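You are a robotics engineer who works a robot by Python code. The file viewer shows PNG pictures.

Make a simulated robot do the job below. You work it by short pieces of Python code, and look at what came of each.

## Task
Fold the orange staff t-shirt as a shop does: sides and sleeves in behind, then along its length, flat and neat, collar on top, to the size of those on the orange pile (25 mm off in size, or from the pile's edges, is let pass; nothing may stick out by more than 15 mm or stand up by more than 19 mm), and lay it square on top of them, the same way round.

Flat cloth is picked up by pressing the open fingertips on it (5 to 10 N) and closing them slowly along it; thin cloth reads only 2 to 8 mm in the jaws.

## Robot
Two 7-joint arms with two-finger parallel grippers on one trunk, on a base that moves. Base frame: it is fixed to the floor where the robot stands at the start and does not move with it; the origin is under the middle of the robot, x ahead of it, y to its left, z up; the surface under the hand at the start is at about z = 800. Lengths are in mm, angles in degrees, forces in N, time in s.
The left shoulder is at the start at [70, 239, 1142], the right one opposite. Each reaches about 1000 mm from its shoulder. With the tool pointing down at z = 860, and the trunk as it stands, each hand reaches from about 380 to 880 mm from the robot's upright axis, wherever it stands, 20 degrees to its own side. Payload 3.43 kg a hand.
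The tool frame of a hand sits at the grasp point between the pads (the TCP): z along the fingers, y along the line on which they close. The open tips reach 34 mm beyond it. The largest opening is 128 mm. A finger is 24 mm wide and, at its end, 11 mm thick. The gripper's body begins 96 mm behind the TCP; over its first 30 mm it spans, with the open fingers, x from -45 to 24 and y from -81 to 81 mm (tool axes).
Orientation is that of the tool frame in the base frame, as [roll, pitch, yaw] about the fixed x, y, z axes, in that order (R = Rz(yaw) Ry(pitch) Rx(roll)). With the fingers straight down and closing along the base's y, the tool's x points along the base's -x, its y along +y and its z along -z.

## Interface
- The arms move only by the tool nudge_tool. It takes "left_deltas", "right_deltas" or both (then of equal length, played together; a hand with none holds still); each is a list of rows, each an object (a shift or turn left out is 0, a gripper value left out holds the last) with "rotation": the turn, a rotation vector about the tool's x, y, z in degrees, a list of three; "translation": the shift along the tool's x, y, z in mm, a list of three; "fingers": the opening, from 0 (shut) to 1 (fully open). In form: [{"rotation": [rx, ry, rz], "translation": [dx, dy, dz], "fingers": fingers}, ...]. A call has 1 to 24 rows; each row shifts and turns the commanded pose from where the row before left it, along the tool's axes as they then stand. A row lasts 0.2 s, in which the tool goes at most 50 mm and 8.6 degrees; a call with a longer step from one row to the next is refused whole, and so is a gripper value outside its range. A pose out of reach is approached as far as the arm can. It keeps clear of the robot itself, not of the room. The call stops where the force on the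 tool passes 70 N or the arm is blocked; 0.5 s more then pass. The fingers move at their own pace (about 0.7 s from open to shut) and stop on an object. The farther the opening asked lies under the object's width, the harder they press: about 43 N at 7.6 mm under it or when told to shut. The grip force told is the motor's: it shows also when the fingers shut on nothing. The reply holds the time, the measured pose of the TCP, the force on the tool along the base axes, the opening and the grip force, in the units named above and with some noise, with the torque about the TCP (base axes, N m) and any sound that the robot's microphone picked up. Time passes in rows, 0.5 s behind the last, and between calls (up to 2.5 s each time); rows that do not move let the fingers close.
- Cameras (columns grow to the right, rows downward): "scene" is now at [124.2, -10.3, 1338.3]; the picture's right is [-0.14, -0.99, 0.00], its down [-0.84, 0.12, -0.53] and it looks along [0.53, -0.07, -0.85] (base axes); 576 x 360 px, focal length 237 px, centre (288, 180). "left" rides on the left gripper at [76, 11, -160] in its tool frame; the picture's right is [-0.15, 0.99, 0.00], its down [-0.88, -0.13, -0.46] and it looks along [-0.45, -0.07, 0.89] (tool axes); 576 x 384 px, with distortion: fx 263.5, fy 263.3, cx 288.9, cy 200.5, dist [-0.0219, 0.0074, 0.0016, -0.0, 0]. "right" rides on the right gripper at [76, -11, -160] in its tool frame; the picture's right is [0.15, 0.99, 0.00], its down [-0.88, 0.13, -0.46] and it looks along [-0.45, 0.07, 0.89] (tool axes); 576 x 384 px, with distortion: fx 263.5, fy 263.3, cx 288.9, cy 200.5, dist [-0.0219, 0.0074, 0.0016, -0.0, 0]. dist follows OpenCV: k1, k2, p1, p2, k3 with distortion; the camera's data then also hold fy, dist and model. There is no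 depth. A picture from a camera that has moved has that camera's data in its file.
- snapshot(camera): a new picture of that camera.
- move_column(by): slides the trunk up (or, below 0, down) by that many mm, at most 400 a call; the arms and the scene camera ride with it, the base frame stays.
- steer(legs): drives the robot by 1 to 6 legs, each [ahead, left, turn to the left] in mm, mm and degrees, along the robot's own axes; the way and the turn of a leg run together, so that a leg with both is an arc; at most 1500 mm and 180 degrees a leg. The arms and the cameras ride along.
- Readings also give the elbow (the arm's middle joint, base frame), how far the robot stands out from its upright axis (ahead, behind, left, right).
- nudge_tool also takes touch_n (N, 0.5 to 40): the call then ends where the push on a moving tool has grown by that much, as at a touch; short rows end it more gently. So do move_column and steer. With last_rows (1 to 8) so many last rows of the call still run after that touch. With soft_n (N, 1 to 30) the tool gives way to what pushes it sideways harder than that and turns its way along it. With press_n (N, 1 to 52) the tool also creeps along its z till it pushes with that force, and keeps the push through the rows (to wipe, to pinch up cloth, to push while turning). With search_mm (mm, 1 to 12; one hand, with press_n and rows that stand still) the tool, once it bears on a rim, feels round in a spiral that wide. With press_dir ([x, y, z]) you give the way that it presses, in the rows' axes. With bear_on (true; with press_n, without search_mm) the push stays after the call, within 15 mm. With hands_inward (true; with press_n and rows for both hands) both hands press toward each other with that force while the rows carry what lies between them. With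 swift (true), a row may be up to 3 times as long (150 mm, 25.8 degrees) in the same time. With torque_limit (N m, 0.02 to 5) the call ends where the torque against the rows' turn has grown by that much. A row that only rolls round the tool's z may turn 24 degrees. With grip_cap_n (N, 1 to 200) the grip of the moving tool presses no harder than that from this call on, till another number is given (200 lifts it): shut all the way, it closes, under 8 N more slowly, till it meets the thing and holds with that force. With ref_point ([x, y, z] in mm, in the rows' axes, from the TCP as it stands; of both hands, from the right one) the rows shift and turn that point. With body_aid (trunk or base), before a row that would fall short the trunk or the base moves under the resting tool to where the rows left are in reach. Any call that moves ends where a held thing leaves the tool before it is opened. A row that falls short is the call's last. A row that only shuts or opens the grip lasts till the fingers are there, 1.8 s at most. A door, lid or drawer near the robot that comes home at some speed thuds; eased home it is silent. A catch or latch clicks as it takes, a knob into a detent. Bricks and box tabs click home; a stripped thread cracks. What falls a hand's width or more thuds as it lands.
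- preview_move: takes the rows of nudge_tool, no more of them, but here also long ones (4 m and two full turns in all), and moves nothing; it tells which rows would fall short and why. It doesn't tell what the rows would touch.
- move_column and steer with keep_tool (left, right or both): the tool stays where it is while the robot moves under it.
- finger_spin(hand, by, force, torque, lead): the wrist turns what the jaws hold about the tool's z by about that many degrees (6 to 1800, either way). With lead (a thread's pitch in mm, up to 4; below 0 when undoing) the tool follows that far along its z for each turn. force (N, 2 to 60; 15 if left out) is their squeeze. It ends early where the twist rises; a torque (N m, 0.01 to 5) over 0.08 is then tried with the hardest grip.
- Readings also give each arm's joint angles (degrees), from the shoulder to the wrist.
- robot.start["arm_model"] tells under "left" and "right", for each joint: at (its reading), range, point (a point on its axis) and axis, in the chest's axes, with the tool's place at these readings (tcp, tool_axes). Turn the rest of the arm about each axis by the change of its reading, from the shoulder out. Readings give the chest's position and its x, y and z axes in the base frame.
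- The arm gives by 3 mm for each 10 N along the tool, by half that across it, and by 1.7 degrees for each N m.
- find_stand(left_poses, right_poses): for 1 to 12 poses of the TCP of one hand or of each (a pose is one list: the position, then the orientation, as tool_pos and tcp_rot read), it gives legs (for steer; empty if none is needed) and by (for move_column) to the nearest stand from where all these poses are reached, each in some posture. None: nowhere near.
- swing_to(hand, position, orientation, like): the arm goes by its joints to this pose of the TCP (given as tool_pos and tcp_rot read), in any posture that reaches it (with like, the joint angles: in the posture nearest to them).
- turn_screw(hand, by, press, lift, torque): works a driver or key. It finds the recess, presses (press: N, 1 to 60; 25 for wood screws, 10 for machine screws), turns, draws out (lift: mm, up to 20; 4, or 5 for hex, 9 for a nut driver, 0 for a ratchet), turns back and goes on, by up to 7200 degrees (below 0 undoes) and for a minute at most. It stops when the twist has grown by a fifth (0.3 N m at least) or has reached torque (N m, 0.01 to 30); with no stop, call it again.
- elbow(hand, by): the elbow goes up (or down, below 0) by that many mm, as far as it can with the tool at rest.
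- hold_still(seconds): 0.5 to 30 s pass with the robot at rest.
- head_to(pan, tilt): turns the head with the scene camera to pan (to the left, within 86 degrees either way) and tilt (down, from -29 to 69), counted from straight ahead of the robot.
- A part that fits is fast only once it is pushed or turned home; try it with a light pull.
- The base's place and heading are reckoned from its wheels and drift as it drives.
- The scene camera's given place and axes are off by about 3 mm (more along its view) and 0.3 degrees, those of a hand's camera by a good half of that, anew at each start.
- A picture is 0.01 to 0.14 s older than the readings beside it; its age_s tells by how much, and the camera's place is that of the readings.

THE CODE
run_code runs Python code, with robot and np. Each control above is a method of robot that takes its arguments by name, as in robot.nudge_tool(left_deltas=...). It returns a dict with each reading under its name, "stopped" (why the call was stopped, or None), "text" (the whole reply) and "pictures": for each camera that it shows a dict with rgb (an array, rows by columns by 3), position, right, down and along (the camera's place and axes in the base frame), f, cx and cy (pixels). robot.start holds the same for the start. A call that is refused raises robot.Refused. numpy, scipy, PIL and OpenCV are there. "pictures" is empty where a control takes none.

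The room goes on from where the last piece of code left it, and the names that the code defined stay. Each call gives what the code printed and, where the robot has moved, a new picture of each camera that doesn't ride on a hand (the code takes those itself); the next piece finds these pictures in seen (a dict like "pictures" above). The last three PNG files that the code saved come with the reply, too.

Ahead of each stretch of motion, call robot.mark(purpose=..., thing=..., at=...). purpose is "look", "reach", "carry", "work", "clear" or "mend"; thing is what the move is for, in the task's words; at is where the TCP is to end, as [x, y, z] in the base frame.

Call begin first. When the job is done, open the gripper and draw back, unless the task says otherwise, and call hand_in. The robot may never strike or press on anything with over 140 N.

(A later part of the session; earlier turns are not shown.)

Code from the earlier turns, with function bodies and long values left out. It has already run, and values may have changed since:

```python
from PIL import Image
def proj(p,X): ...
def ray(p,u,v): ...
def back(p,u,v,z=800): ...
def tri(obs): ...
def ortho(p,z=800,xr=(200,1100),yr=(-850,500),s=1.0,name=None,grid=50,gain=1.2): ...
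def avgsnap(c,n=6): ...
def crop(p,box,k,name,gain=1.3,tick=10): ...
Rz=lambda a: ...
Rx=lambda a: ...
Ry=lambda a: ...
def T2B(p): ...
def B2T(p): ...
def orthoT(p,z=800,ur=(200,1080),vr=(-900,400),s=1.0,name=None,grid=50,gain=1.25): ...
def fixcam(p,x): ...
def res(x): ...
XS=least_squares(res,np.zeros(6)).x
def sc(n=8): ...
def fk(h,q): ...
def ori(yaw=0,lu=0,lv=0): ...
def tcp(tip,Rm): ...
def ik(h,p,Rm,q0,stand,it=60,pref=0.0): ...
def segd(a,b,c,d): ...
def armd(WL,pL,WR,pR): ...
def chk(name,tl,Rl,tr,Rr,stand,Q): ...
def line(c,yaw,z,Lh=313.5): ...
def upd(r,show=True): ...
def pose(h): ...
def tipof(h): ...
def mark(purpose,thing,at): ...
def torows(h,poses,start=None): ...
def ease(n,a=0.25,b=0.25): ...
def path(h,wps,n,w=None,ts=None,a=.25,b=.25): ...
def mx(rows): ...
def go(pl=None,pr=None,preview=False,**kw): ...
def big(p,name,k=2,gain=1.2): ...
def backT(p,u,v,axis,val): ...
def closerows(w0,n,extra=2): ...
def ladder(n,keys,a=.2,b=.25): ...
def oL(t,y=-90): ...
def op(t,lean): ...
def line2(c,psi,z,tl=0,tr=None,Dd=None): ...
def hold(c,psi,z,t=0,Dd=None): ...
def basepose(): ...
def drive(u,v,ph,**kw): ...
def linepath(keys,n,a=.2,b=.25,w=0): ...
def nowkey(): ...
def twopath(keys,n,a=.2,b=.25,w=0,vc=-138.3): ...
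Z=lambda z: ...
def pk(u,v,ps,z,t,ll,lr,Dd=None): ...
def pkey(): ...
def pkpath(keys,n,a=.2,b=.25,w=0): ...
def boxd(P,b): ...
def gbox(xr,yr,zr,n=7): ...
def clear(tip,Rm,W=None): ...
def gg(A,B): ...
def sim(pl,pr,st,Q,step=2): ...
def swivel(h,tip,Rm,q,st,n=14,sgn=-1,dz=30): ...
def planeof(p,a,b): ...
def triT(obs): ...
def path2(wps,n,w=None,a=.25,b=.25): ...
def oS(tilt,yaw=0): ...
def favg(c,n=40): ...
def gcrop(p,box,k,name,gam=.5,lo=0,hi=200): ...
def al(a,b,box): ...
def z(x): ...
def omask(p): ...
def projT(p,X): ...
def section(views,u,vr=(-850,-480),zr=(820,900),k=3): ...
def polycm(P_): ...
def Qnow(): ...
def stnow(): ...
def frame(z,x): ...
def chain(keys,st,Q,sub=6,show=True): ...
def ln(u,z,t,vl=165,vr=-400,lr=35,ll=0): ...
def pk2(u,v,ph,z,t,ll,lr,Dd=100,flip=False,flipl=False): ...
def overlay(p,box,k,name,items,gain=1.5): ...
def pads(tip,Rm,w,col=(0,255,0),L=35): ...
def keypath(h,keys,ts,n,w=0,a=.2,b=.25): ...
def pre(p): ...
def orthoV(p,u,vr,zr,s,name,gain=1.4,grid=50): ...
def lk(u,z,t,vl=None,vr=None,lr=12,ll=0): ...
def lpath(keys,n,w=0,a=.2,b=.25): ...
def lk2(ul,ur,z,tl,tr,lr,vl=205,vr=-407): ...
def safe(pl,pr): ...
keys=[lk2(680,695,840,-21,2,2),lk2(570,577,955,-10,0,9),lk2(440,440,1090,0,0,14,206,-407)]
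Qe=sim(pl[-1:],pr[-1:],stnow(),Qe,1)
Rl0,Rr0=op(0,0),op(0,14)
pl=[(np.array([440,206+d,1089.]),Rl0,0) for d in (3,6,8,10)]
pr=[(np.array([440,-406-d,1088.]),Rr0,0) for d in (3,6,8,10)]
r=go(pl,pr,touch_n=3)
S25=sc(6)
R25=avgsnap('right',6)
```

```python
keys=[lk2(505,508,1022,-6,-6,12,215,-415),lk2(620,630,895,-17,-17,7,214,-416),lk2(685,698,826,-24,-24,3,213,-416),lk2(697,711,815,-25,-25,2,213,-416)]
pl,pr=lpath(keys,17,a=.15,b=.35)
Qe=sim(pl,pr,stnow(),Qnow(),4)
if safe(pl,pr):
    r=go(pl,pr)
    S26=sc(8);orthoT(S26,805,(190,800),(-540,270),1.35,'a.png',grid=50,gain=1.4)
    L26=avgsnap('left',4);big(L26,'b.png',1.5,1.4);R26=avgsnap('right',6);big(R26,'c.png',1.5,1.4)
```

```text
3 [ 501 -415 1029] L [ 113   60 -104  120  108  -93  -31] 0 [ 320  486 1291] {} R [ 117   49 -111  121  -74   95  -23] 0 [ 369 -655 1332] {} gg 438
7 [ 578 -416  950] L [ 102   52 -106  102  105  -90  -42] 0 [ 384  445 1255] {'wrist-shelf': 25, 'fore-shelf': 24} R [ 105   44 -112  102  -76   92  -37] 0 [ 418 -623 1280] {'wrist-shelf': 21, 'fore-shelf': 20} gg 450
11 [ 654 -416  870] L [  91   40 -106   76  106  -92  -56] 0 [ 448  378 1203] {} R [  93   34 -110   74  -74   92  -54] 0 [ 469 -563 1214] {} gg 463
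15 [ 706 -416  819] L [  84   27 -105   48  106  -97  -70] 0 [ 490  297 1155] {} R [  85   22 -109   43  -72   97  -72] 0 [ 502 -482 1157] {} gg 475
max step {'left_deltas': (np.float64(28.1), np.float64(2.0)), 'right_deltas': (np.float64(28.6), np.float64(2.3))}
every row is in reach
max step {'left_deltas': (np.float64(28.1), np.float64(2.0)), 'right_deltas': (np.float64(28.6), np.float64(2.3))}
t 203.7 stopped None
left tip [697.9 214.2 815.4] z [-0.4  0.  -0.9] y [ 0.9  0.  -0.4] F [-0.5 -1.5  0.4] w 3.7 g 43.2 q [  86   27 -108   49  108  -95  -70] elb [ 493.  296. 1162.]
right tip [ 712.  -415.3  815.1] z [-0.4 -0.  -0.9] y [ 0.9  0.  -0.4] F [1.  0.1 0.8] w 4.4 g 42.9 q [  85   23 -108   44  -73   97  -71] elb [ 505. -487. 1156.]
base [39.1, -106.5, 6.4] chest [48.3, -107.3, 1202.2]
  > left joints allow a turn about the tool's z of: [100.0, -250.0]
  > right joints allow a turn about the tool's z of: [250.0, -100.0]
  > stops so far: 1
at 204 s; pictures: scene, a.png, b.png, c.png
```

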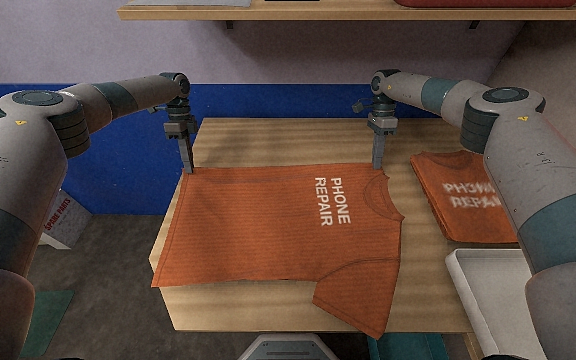

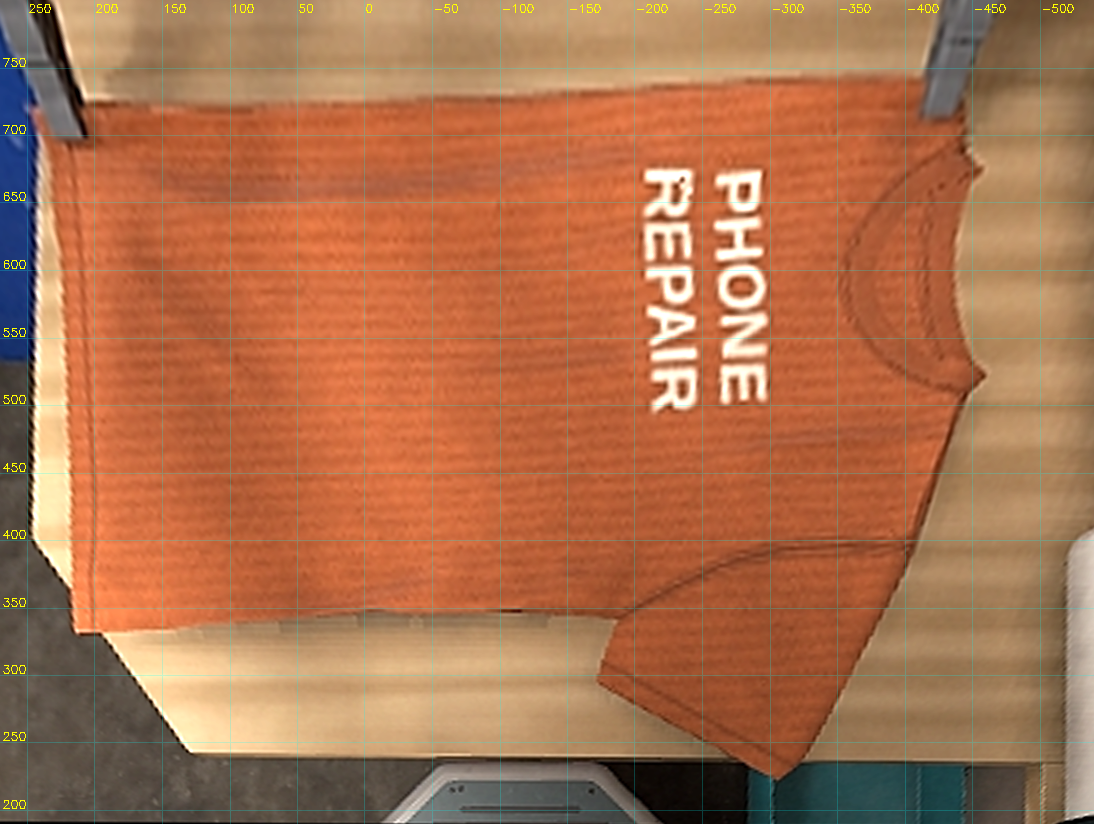

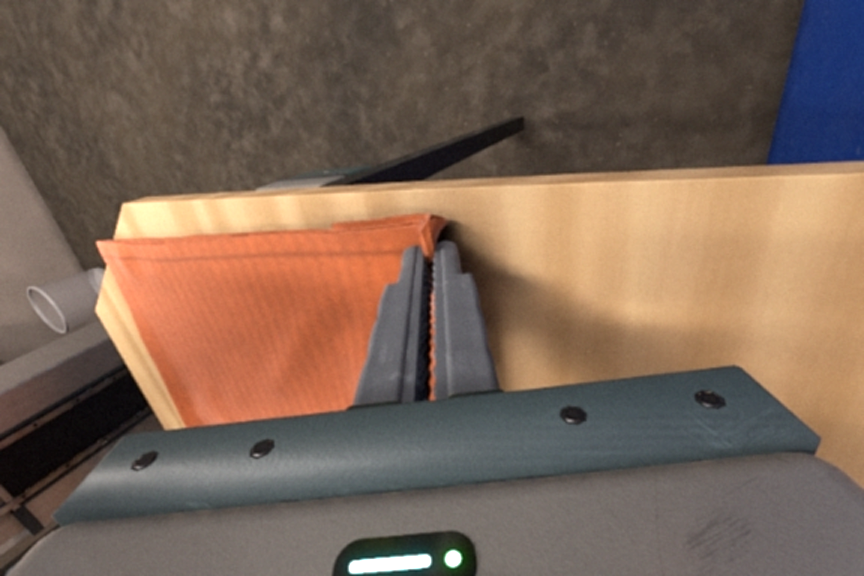

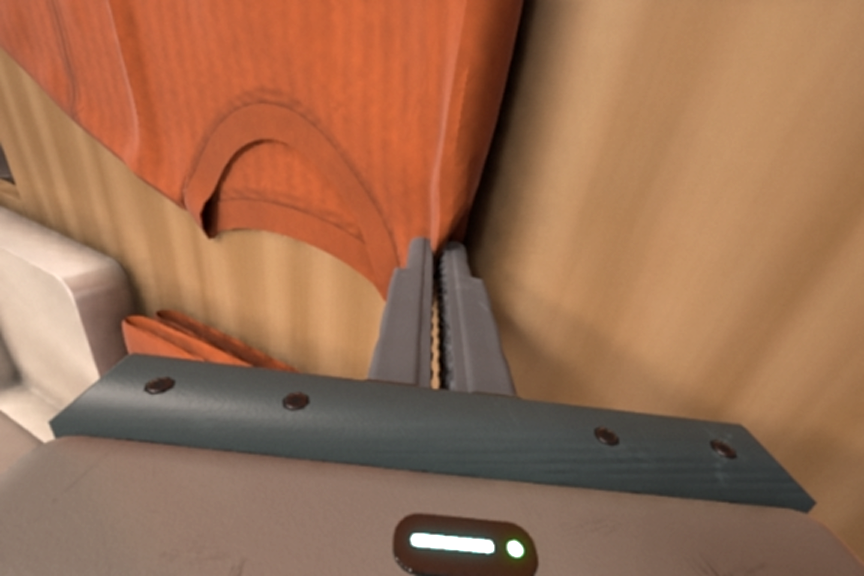

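```python
def release_path(h,dirv,tilt,lean,nxt,Rn,wn,n=13,vshift=0):
    t0=tipof(h);Rr=op(tilt,lean);dirv=np.array(dirv,float)
    p_=[(t0+dirv*1+[0,0,-1],Rr,22),(t0+dirv*8+[0,0,-1],Rr,24)]
    q=path2([p_[-1][:2],(t0+dirv*26+[0,0,12],Rr),(t0+dirv*24+[0,0,55],op(tilt*.7,lean)),((t0+nxt)/2+[0,0,45],op(tilt*.3,lean)),(np.array(nxt,float),Rn)],n,None,a=.3,b=.25)
    return p_+[(a,b,24 if i<3 else wn) for i,(a,b,w) in enumerate(q)]
HL=np.array([447,196,860.]);HR=np.array([463,-408,860.])
pl=release_path('left',[1,0,0],-26,0,HL,op(0,0),56,15);pr=release_path('right',[1,0,0],-26,2,HR,op(0,8),56,15)
Qe=sim(pl,pr,stnow(),Qnow(),4);Qe=sim(pl[-1:],pr[-1:],stnow(),Qe,1)
if safe(pl,pr):
    mark('mend','orange staff t-shirt: near fold line',tcp(HR-[0,0,57],op(0,8)))
    r=go(pl,pr)
    S27=sc(8);orthoT(S27,805,(190,800),(-540,270),1.35,'a.png',grid=50,gain=1.4)
    L27=avgsnap('left',6);orthoT(L27,803,(300,760),(60,280),2.2,'b.png',grid=20,gain=1.4)
    R27=avgsnap('right',6);orthoT(R27,803,(300,760),(-500,-240),2.2,'c.png',grid=20,gain=1.4)
```

```text
3 [ 738 -415  826] L [  82   17 -104   25  105 -102  -83] 0 [ 512  224 1140] {} R [  80    6 -105    4  -78  105  -93] 8 [ 519 -361 1124] {} gg 477
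7 [ 697 -414  878] L [  91   38 -103   72  102  -91  -57] 0 [ 455  368 1203] {} R [  70  -23  -94    2  -95   91 -172] 942 [ 455 -152 1072] {} gg 474
11 [ 565 -411  882] L [  92   55 -102  112   93  -84  -34] 0 [ 369  462 1208] {} R [  89  -23 -104    2 -108   89 -172] 956 [ 478 -153 1188] {'fore-shelf': 11} gg 458
15 [ 471 -408  862] L [  88   64 -101  133   81  -81  -20] 0 [ 316  499 1188] {} R [ 170   52   26    2   12  115 -129] 1458 [ 110 -694 1459] {'fore-wall': -48} gg 430
0 [ 463 -408  860] L [  86   64 -100  135   80  -82  -18] 0 [ 312  501 1183] {} R [ 126  -23 -102    2 -118   54 -172] 1559 [ 407 -153 1425] {} gg 428
max step {'left_deltas': (np.float64(38.1), np.float64(4.5)), 'right_deltas': (np.float64(37.9), np.float64(4.5))}
every row is in reach
max step {'left_deltas': (np.float64(38.1), np.float64(4.5)), 'right_deltas': (np.float64(37.9), np.float64(4.5))}
t 208.1 stopped None
left tip [446.8 196.5 861.1] z [-0. -0. -1.] y [ 1. -0. -0.] F [ 0.4 -0.1  0.9] w 55.5 g 0.2 q [  97   64 -112  136   81  -77  -18] elb [ 314.  499. 1215.]
right tip [ 462.5 -407.9  860.5] z [ 0.  -0.1 -1. ] y [ 1.  0. -0.] F [-0.2 -1.4  0.2] w 56.2 g 0.0 q [  97   55 -113  134 -101   82  -10] elb [ 371. -684. 1223.]
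base [39.1, -106.5, 6.4] chest [46.0, -107.5, 1201.4]
  > left joints allow a turn about the tool's z of: [150.0, -190.0]
  > right joints allow a turn about the tool's z of: [180.0, -160.0]
  > stops so far: 1
at 208 s; pictures: scene, a.png, b.png, c.png
```

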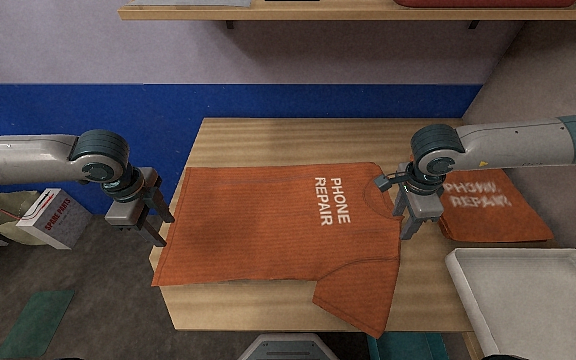

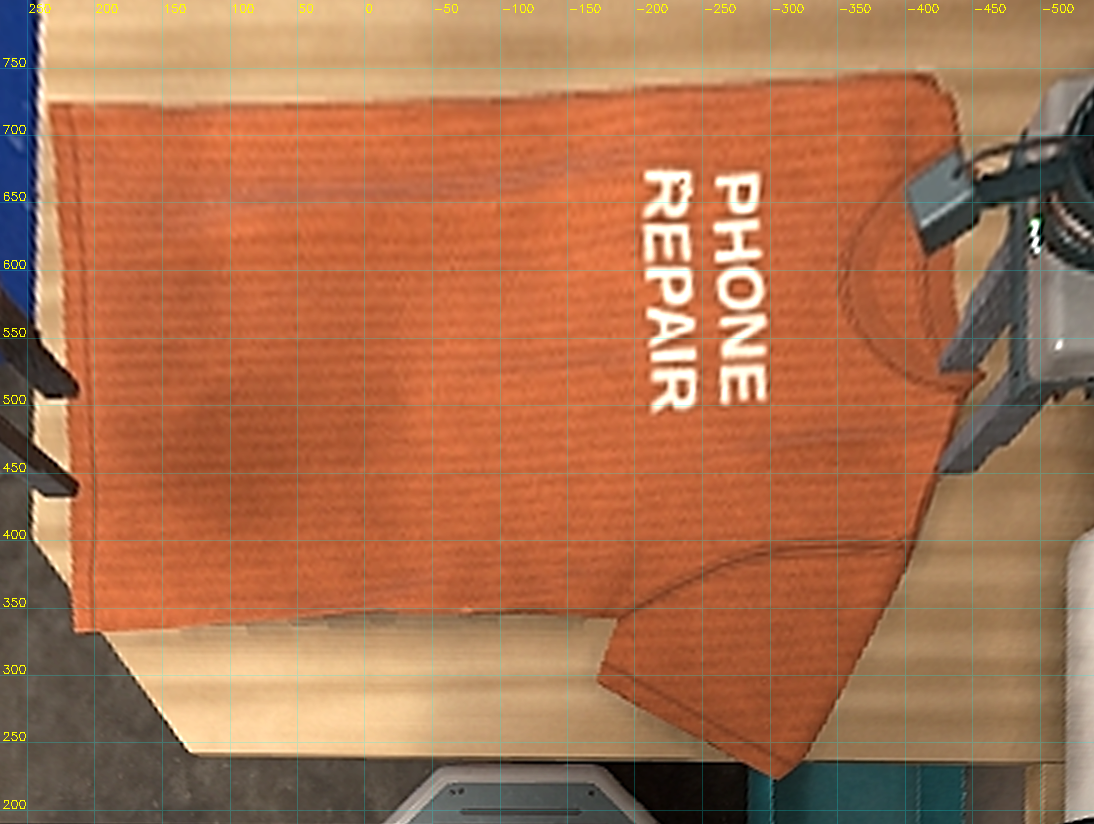

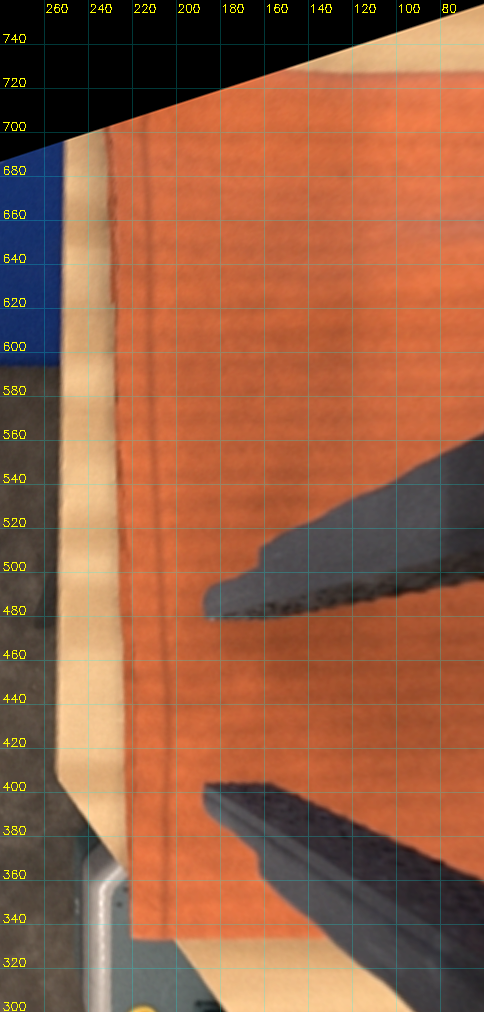

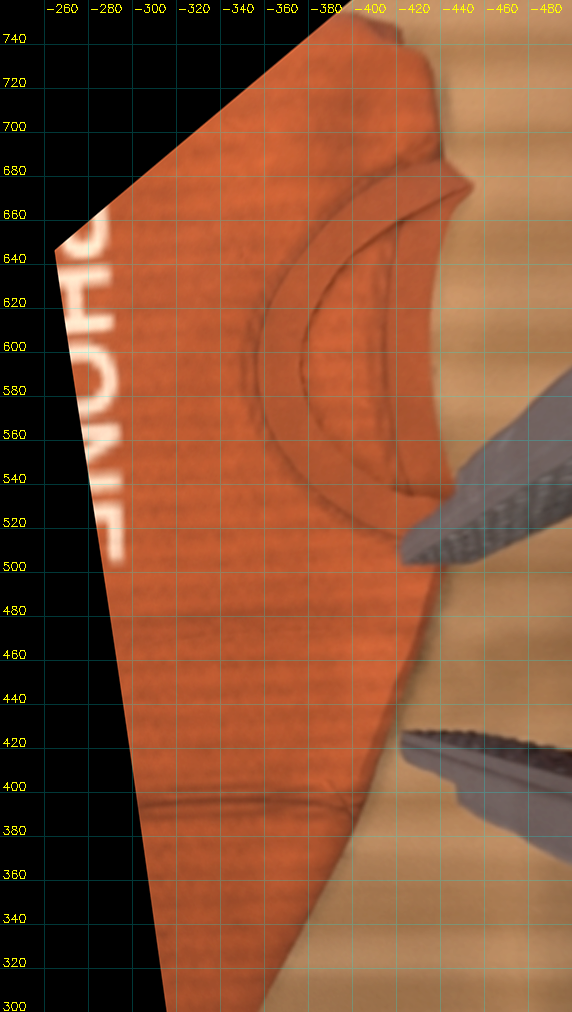

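```python
PL=np.array([453,202,808.]);PR=np.array([471,-408,809.5])
pl=path('left',[(PL,op(0,0))],4,56);pr=path('right',[(PR,op(0,8))],4,56)
r=go(pl,pr)
rows=[{'fingers':56/128}]*3+closerows(56,8,3)
r=upd(robot.nudge_tool(left_deltas=rows,right_deltas=rows,press_n=7))
S28=sc(6);orthoT(S28,805,(190,800),(-540,270),1.35,'a.png',grid=50,gain=1.4)
crop(avgsnap('left',4),(180,60,400,260),3,'b.png');crop(avgsnap('right',4),(180,60,400,260),3,'c.png')
```

```text
max step {'left_deltas': (np.float64(16.3), np.float64(0.1)), 'right_deltas': (np.float64(15.7), np.float64(0.1))}
t 210.3 stopped None
left tip [453.2 203.  807.7] z [-0. -0. -1.] y [ 1. -0.  0.] F [-0.5  0.1 -0.5] w 55.5 g 0.0 q [  92   63 -116  132   74  -72  -18] elb [ 321.  495. 1193.]
right tip [ 472.  -406.9  809.6] z [-0.  -0.1 -1. ] y [ 1.  0. -0.] F [-0.2  0.6  0.9] w 56.2 g 0.1 q [  92   53 -116  130 -107   78  -10] elb [ 383. -675. 1198.]
base [39.1, -106.5, 6.4] chest [46.0, -107.5, 1201.0]
  > left joints allow a turn about the tool's z of: [160.0, -190.0]
  > right joints allow a turn about the tool's z of: [180.0, -170.0]
  > stops so far: 1
t 218.4 stopped None
left tip [453.5 202.  802.4] z [ 0. -0. -1.] y [ 1. -0.  0.] F [0.3 0.3 6.9] w 4.1 g 41.0 q [  91   62 -116  132   72  -71  -18] elb [ 323.  494. 1190.]
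right tip [ 472.  -408.2  803.5] z [ 0.  -0.1 -1. ] y [ 1. -0.  0.] F [-0.5  1.6  7.5] w 3.3 g 42.9 q [  91   53 -116  130 -108   78  -10] elb [ 382. -676. 1193.]
base [39.1, -106.5, 6.4] chest [44.8, -107.6, 1201.1]
  > left joints allow a turn about the tool's z of: [160.0, -190.0]
  > right joints allow a turn about the tool's z of: [190.0, -170.0]
  > stops so far: 1
at 218 s; pictures: scene, a.png, b.png, c.png
```

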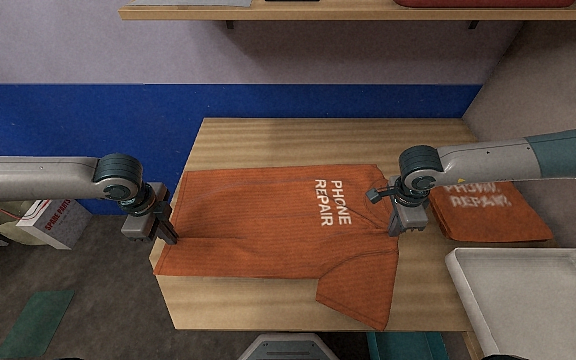

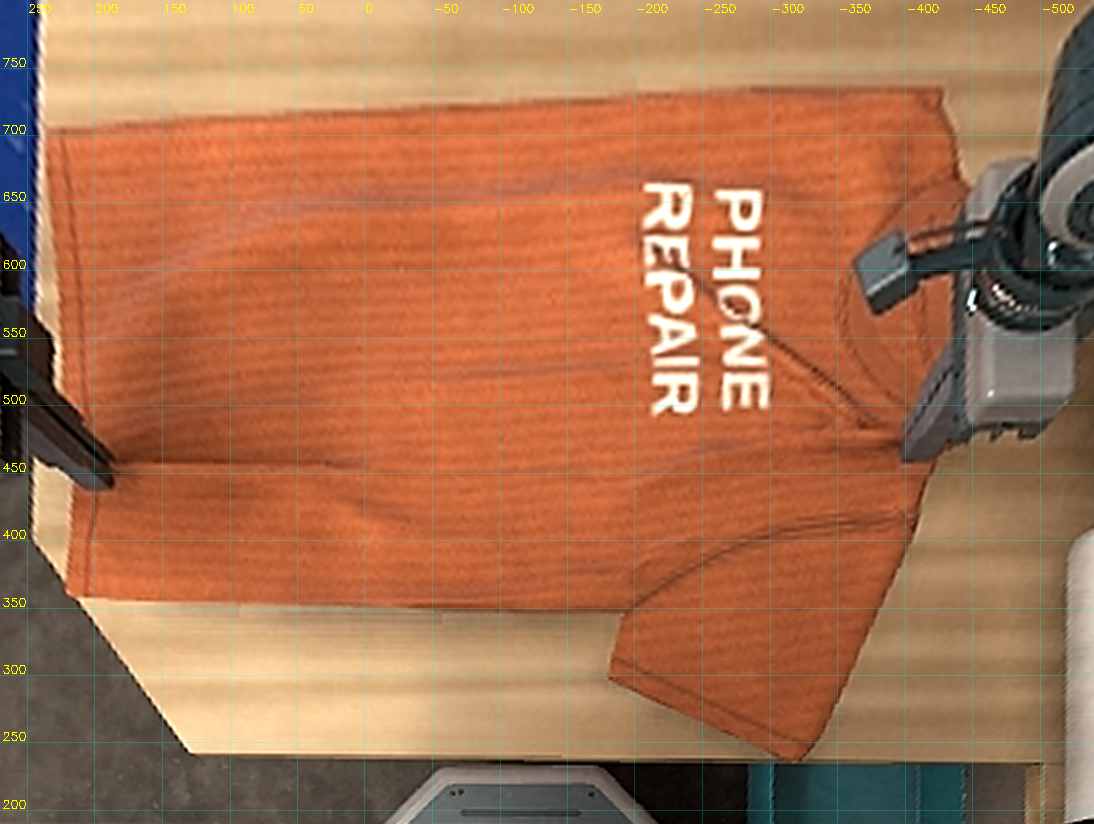

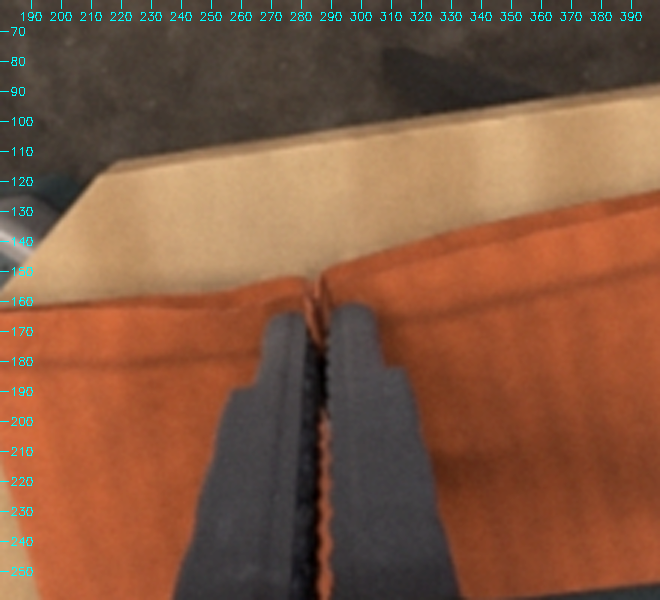

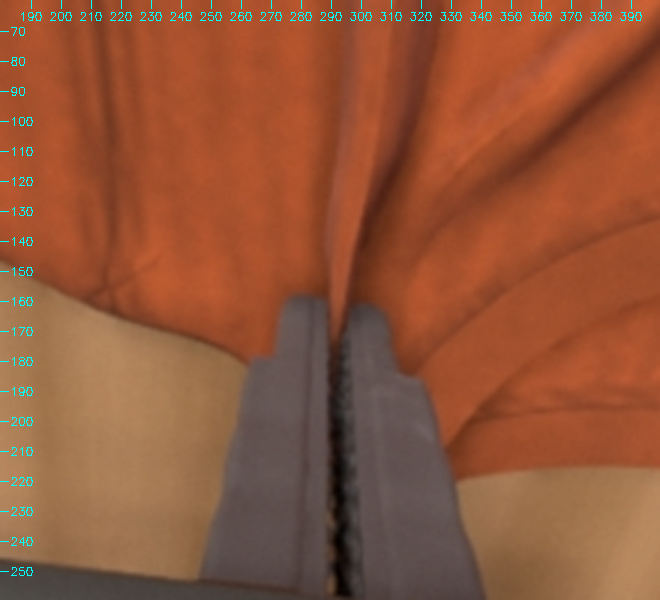

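```python
keys=[lk2(470,490,835,3,3,8,205,-410),lk2(560,580,925,17,17,9,208,-414),lk2(684,708,1034,32,32,9,209,-416)]
pl,pr=lpath(keys,16,a=.25,b=.3)
Qe=sim(pl,pr,stnow(),Qnow(),4)
if safe(pl,pr):
    mark('mend','orange staff t-shirt: fold the near side in behind',tcp(*pr[-1][:2]))
    r=go(pl,pr)
    S29=sc(8);crop(S29,(130,90,430,300),3.8,'a.png',1.5,tick=20)
    big(avgsnap('left',4),'b.png',1.5,1.5);big(avgsnap('right',6),'c.png',1.5,1.5)
```

```text
3 [ 508 -411  858] L [  88   65 -103  133   74  -78  -20] 0 [ 309  503 1189] {} R [  91   55 -106  130 -107   85  -13] 0 [ 367 -683 1199] {'fore-red': 43, 'elbow-red': 26, 'upper-red': 29, 'elbow-yellow': 30, 'upper-yellow': 33} gg 440
7 [ 584 -414  929] L [ 92  64 -95 130  72 -80 -23] 0 [ 314  501 1206] {} R [  96   54 -102  127 -110   86  -15] 0 [ 370 -679 1227] {'elbow-red': 28, 'upper-red': 31, 'elbow-yellow': 34, 'upper-yellow': 37, 'elbow-rail': 44} gg 442
11 [ 662 -416  997] L [ 96  61 -91 123  71 -79 -26] 0 [ 330  490 1225] {} R [ 101   52 -100  120 -112   85  -19] 0 [ 378 -669 1255] {'elbow-red': 38, 'upper-red': 41} gg 444
15 [ 708 -416 1034] L [ 97  59 -90 118  69 -78 -29] 0 [ 342  481 1234] {'grip-shelf': 38} R [ 104   50  -99  115 -114   83  -21] 0 [ 386 -660 1268] {'grip-shelf': 18} gg 445
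max step {'left_deltas': (np.float64(24.8), np.float64(2.8)), 'right_deltas': (np.float64(24.7), np.float64(2.8))}
every row is in reach
max step {'left_deltas': (np.float64(24.8), np.float64(2.8)), 'right_deltas': (np.float64(24.7), np.float64(2.8))}
t 222.9 stopped None
left tip [ 684.6  210.4 1029.6] z [ 0.5  0.  -0.8] y [ 0.8 -0.   0.5] F [-0.1  0.1  0. ] w 4.1 g 40.5 q [ 107   59 -103  119   70  -72  -26] elb [ 336.  480. 1269.]
right tip [ 709.2 -414.1 1030.7] z [ 0.5 -0.2 -0.8] y [0.8 0.  0.5] F [-1.3  1.1 -0.9] w 3.3 g 43.3 q [ 108   50 -105  116 -113   80  -19] elb [ 388. -658. 1289.]
base [39.1, -106.5, 6.4] chest [46.7, -107.4, 1202.0]
  > left joints allow a turn about the tool's z of: [150.0, -200.0]
  > right joints allow a turn about the tool's z of: [200.0, -160.0]
  > stops so far: 1
at 224 s; pictures: scene, a.png, b.png, c.png
```

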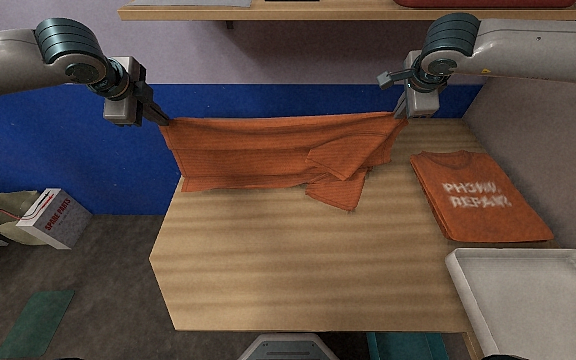

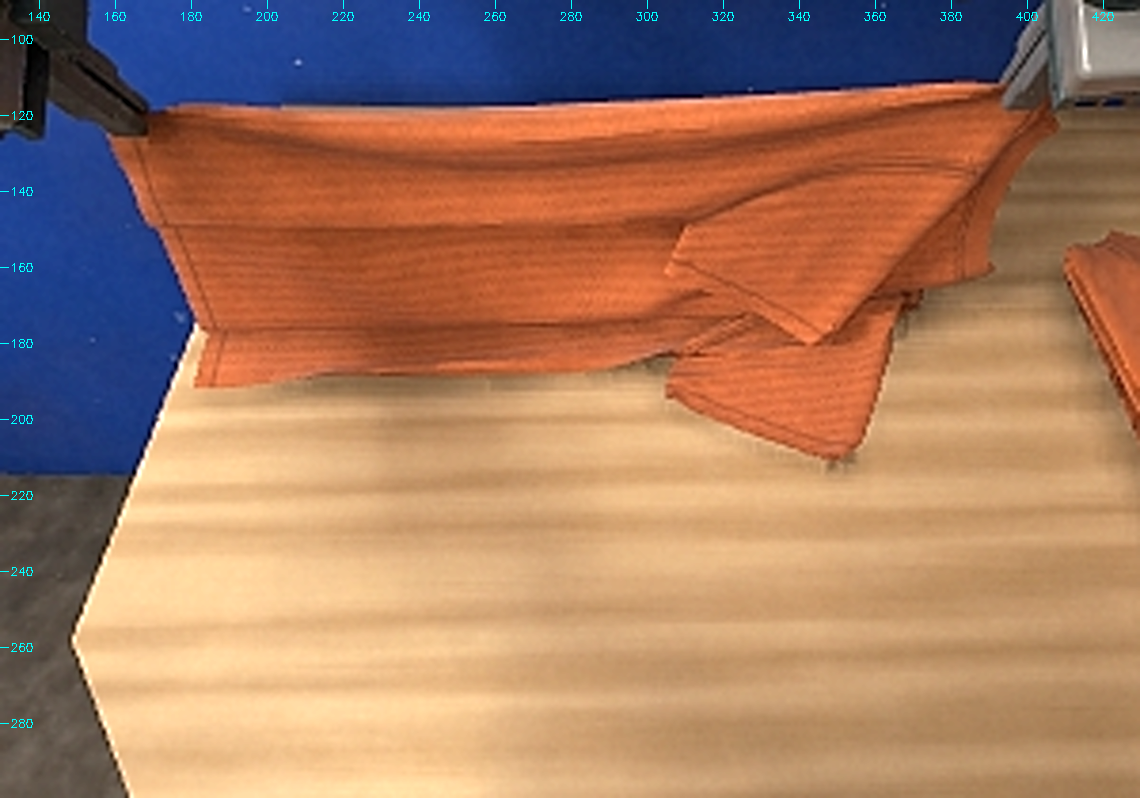

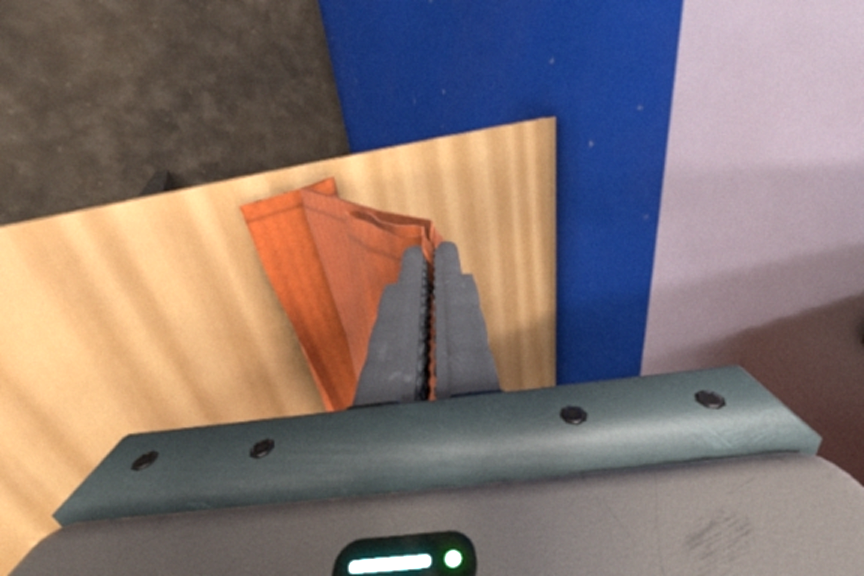

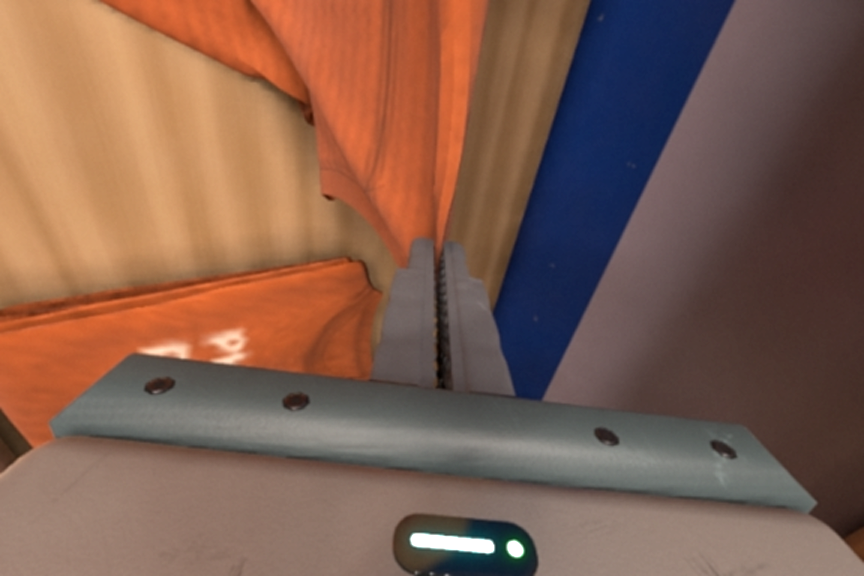

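```python
S29=fixcam(favg('scene',24),XS);L29=avgsnap('left',8);R29=avgsnap('right',8)
gcrop(S29,(290,100,420,220),8,'a.png',1.0,20,170)
orthoT(S29,804,(450,850),(-540,270),1.35,'b.png',grid=50,gain=1.4)
orthoT(L29,804,(540,800),(100,280),3,'c.png',grid=20,gain=1.6)
for zz in (806,820,835,850): print(zz,np.round(backT(S29,346,180.5,2,zz)))
print('collar tip',triT([(S29,391,160.5),(R29,215,131)]))
```

```text
806 [ 659. -310.  806.]
820 [ 648. -306.  820.]
835 [ 635. -301.  835.]
850 [ 623. -296.  850.]
collar tip (array([ 704., -454.,  853.]), [array([-0.6,  0. ]), array([-0.1,  1.3])])
at 224 s; pictures: a.png, b.png, c.png
```

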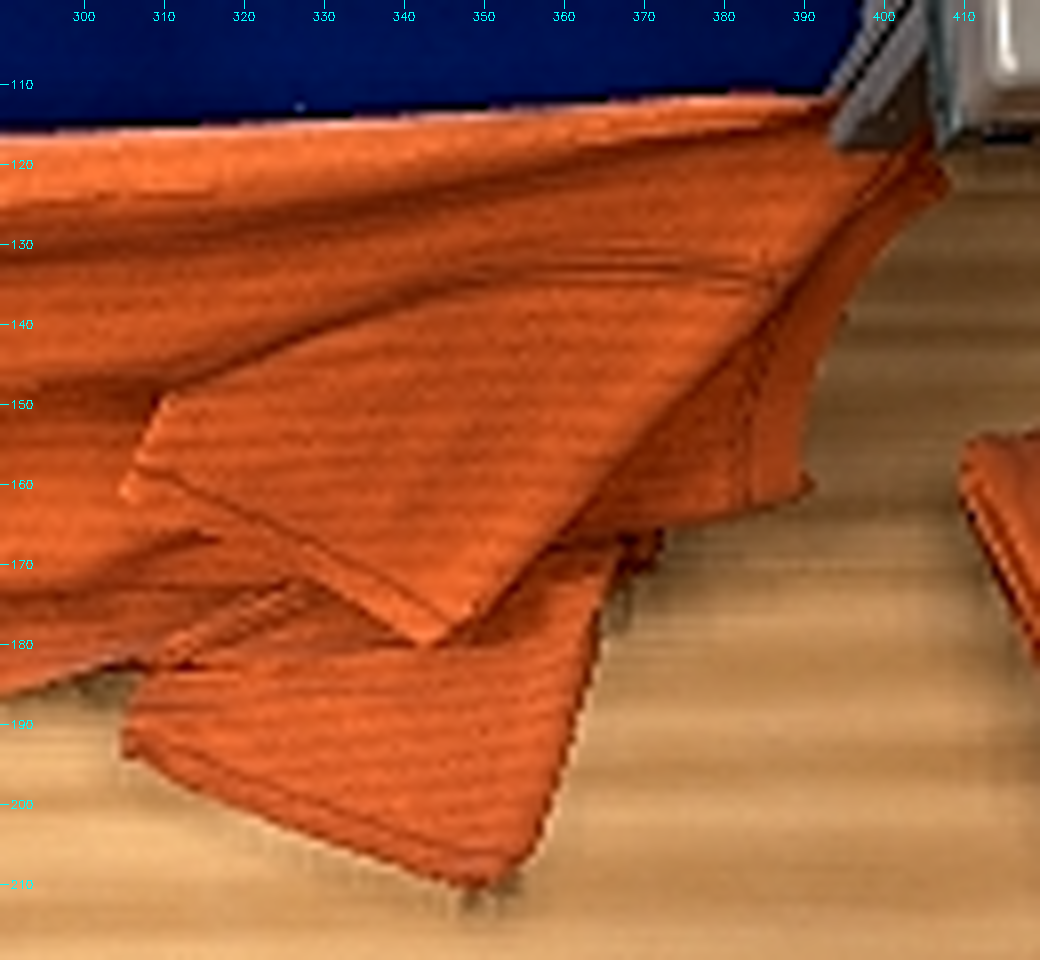

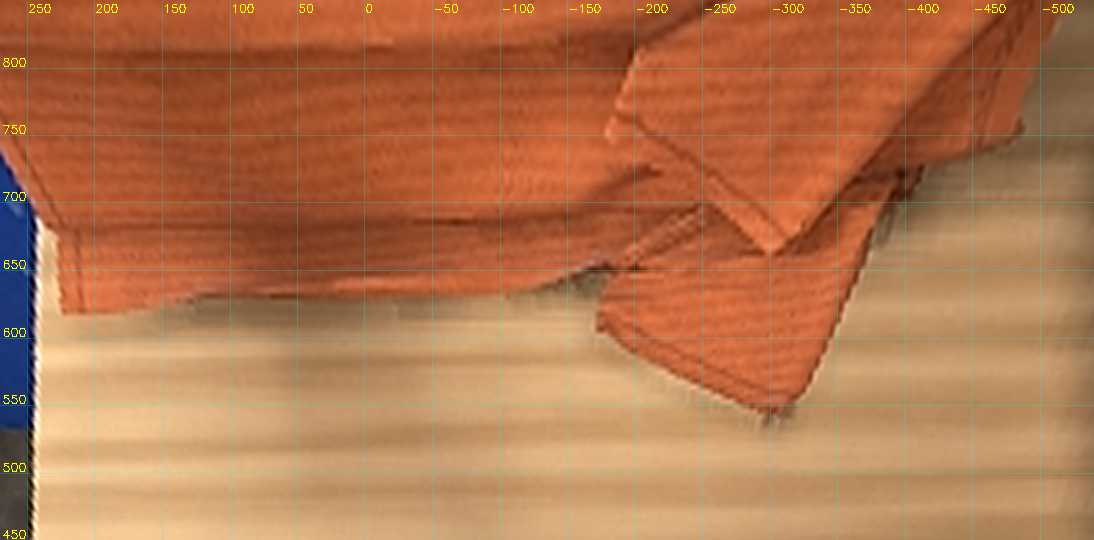

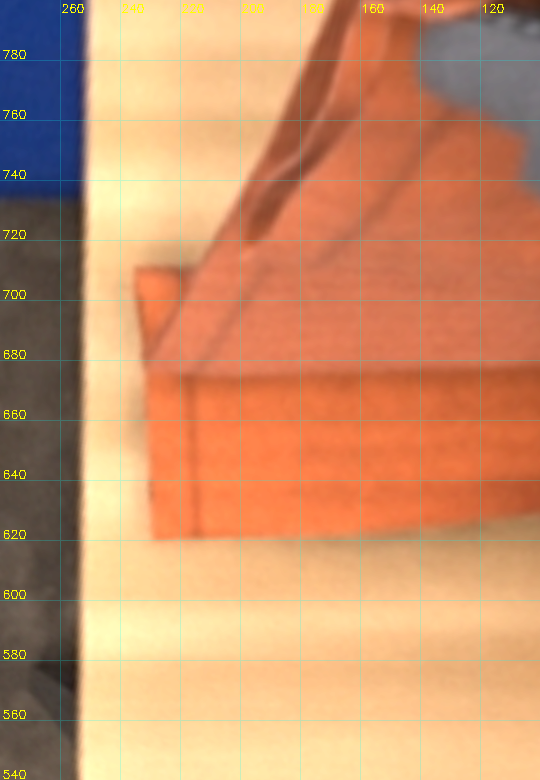

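```python
keys=[lk2(692,722,1046,36,37,9,210,-416),lk2(710,758,1050,42,46,9,210,-414)]
pl,pr=lpath(keys,6,a=.3,b=.3)
Qe=sim(pl,pr,stnow(),Qnow(),2)
print(np.linalg.norm(pl[-1][0]-pr[-1][0]))
if safe(pl,pr):
    r=go(pl,pr)
    S30=fixcam(favg('scene',16),XS);L30=avgsnap('left',6);R30=avgsnap('right',6)
    gcrop(S30,(150,90,420,220),4.2,'a.png',1.0,20,170)
    orthoT(S30,804,(450,850),(-540,270),1.35,'b.png',grid=50,gain=1.4)
    Image.fromarray(np.clip(np.hstack([L30['rgb'],R30['rgb']])*1.5,0,255).astype(np.uint8)).save('c.png')
```

```text
1 [ 718 -416 1043] L [105  60 -99 119  68 -73 -26] 0 [ 335  482 1262] {'grip-shelf': 37} R [ 107   50 -103  115 -117   79  -19] 0 [ 383 -659 1283] {'grip-shelf': 16} gg 445
3 [ 737 -416 1049] L [103  60 -97 120  63 -72 -24] 0 [ 333  485 1252] {'grip-shelf': 37} R [ 105   51 -102  116 -124   78  -16] 0 [ 384 -661 1272] {'grip-shelf': 16} gg 446
5 [ 758 -414 1050] L [100  60 -95 121  59 -71 -24] 0 [ 334  486 1243] {'grip-shelf': 37} R [ 102   50 -102  115 -130   76  -14] 0 [ 389 -658 1262] {'grip-shelf': 14} gg 444
625.8434308994542
max step {'left_deltas': (np.float64(8.7), np.float64(2.1)), 'right_deltas': (np.float64(12.6), np.float64(3.2))}
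every row is in reach
max step {'left_deltas': (np.float64(8.7), np.float64(2.1)), 'right_deltas': (np.float64(12.6), np.float64(3.2))}
t 225.4 stopped None
left tip [ 709.5  209.3 1050.7] z [ 0.7 -0.  -0.8] y [ 0.8 -0.   0.7] F [0.9 0.6 0.4] w 4.1 g 39.6 q [ 106   61 -102  122   60  -69  -22] elb [ 330.  485. 1261.]
right tip [ 756.8 -414.5 1049.6] z [ 0.7 -0.2 -0.7] y [0.7 0.  0.7] F [-2.4  1.5  0. ] w 3.3 g 43.3 q [ 106   50 -106  117 -130   76  -12] elb [ 389. -661. 1276.]
base [39.1, -106.5, 6.4] chest [46.7, -107.4, 1201.5]
  > left joints allow a turn about the tool's z of: [160.0, -200.0]
  > right joints allow a turn about the tool's z of: [230.0, -180.0]
  > stops so far: 1
at 226 s; pictures: scene, a.png, b.png, c.png
```

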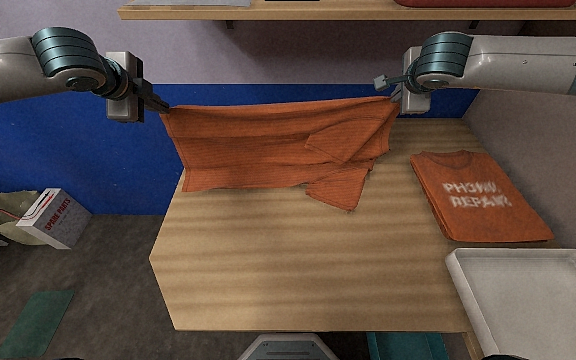

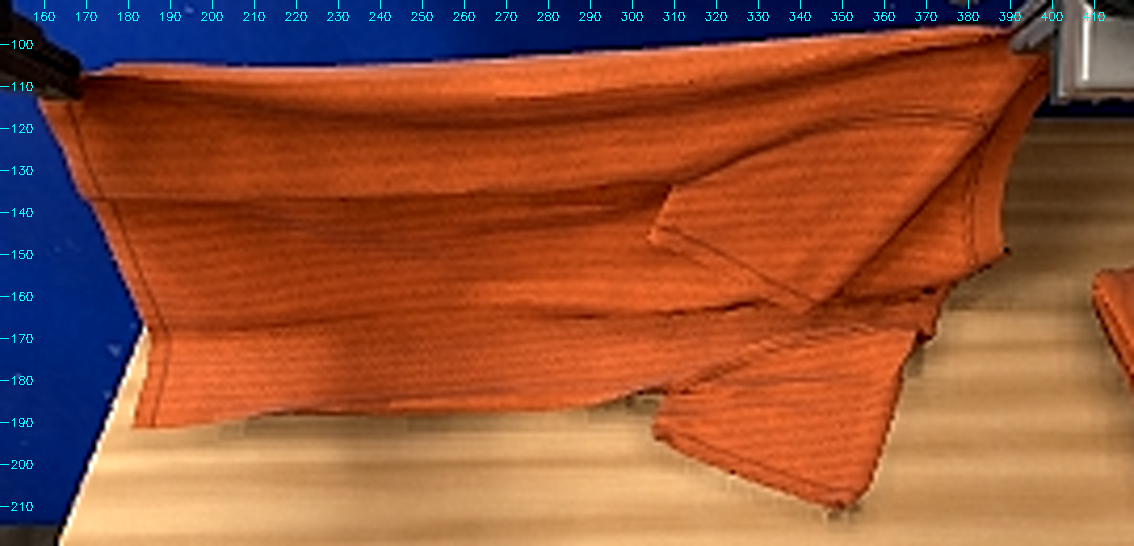

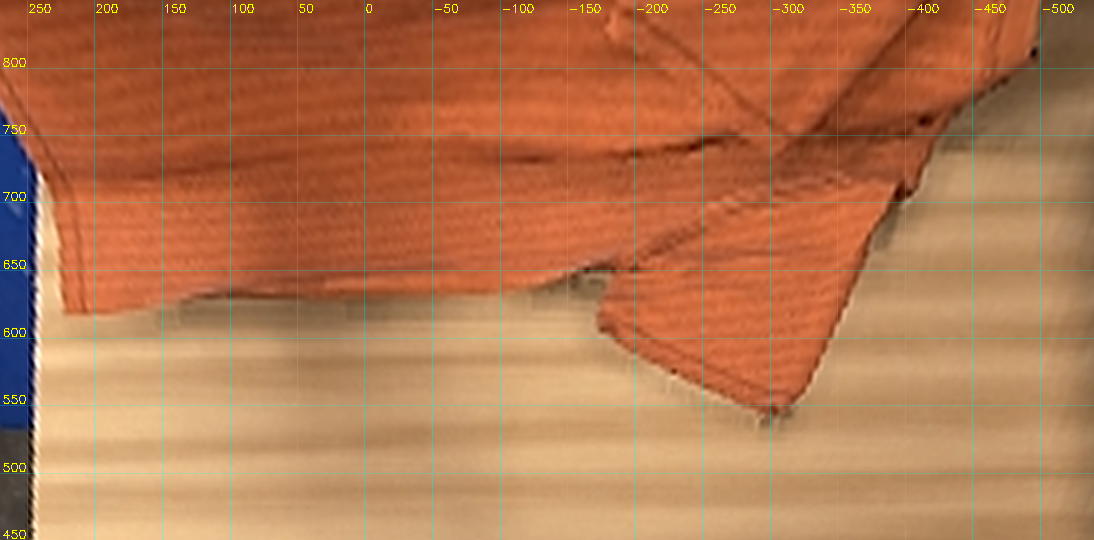

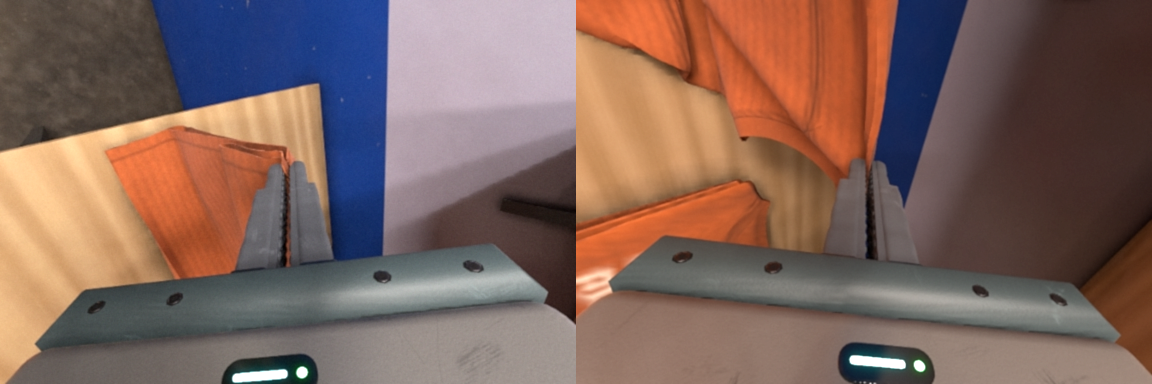

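```python
R30=favg('right',16);S30=fixcam(favg('scene',40),XS)
gcrop(R30,(0,0,240,160),4.8,'c.png',.8,10,190)
gcrop(S30,(295,135,400,220),10,'a.png',1.0,30,160)
print(np.round(B2T(R30['position'])))
```

```text
[ 619. -309. 1165.]
at 226 s; pictures: c.png, a.png
```

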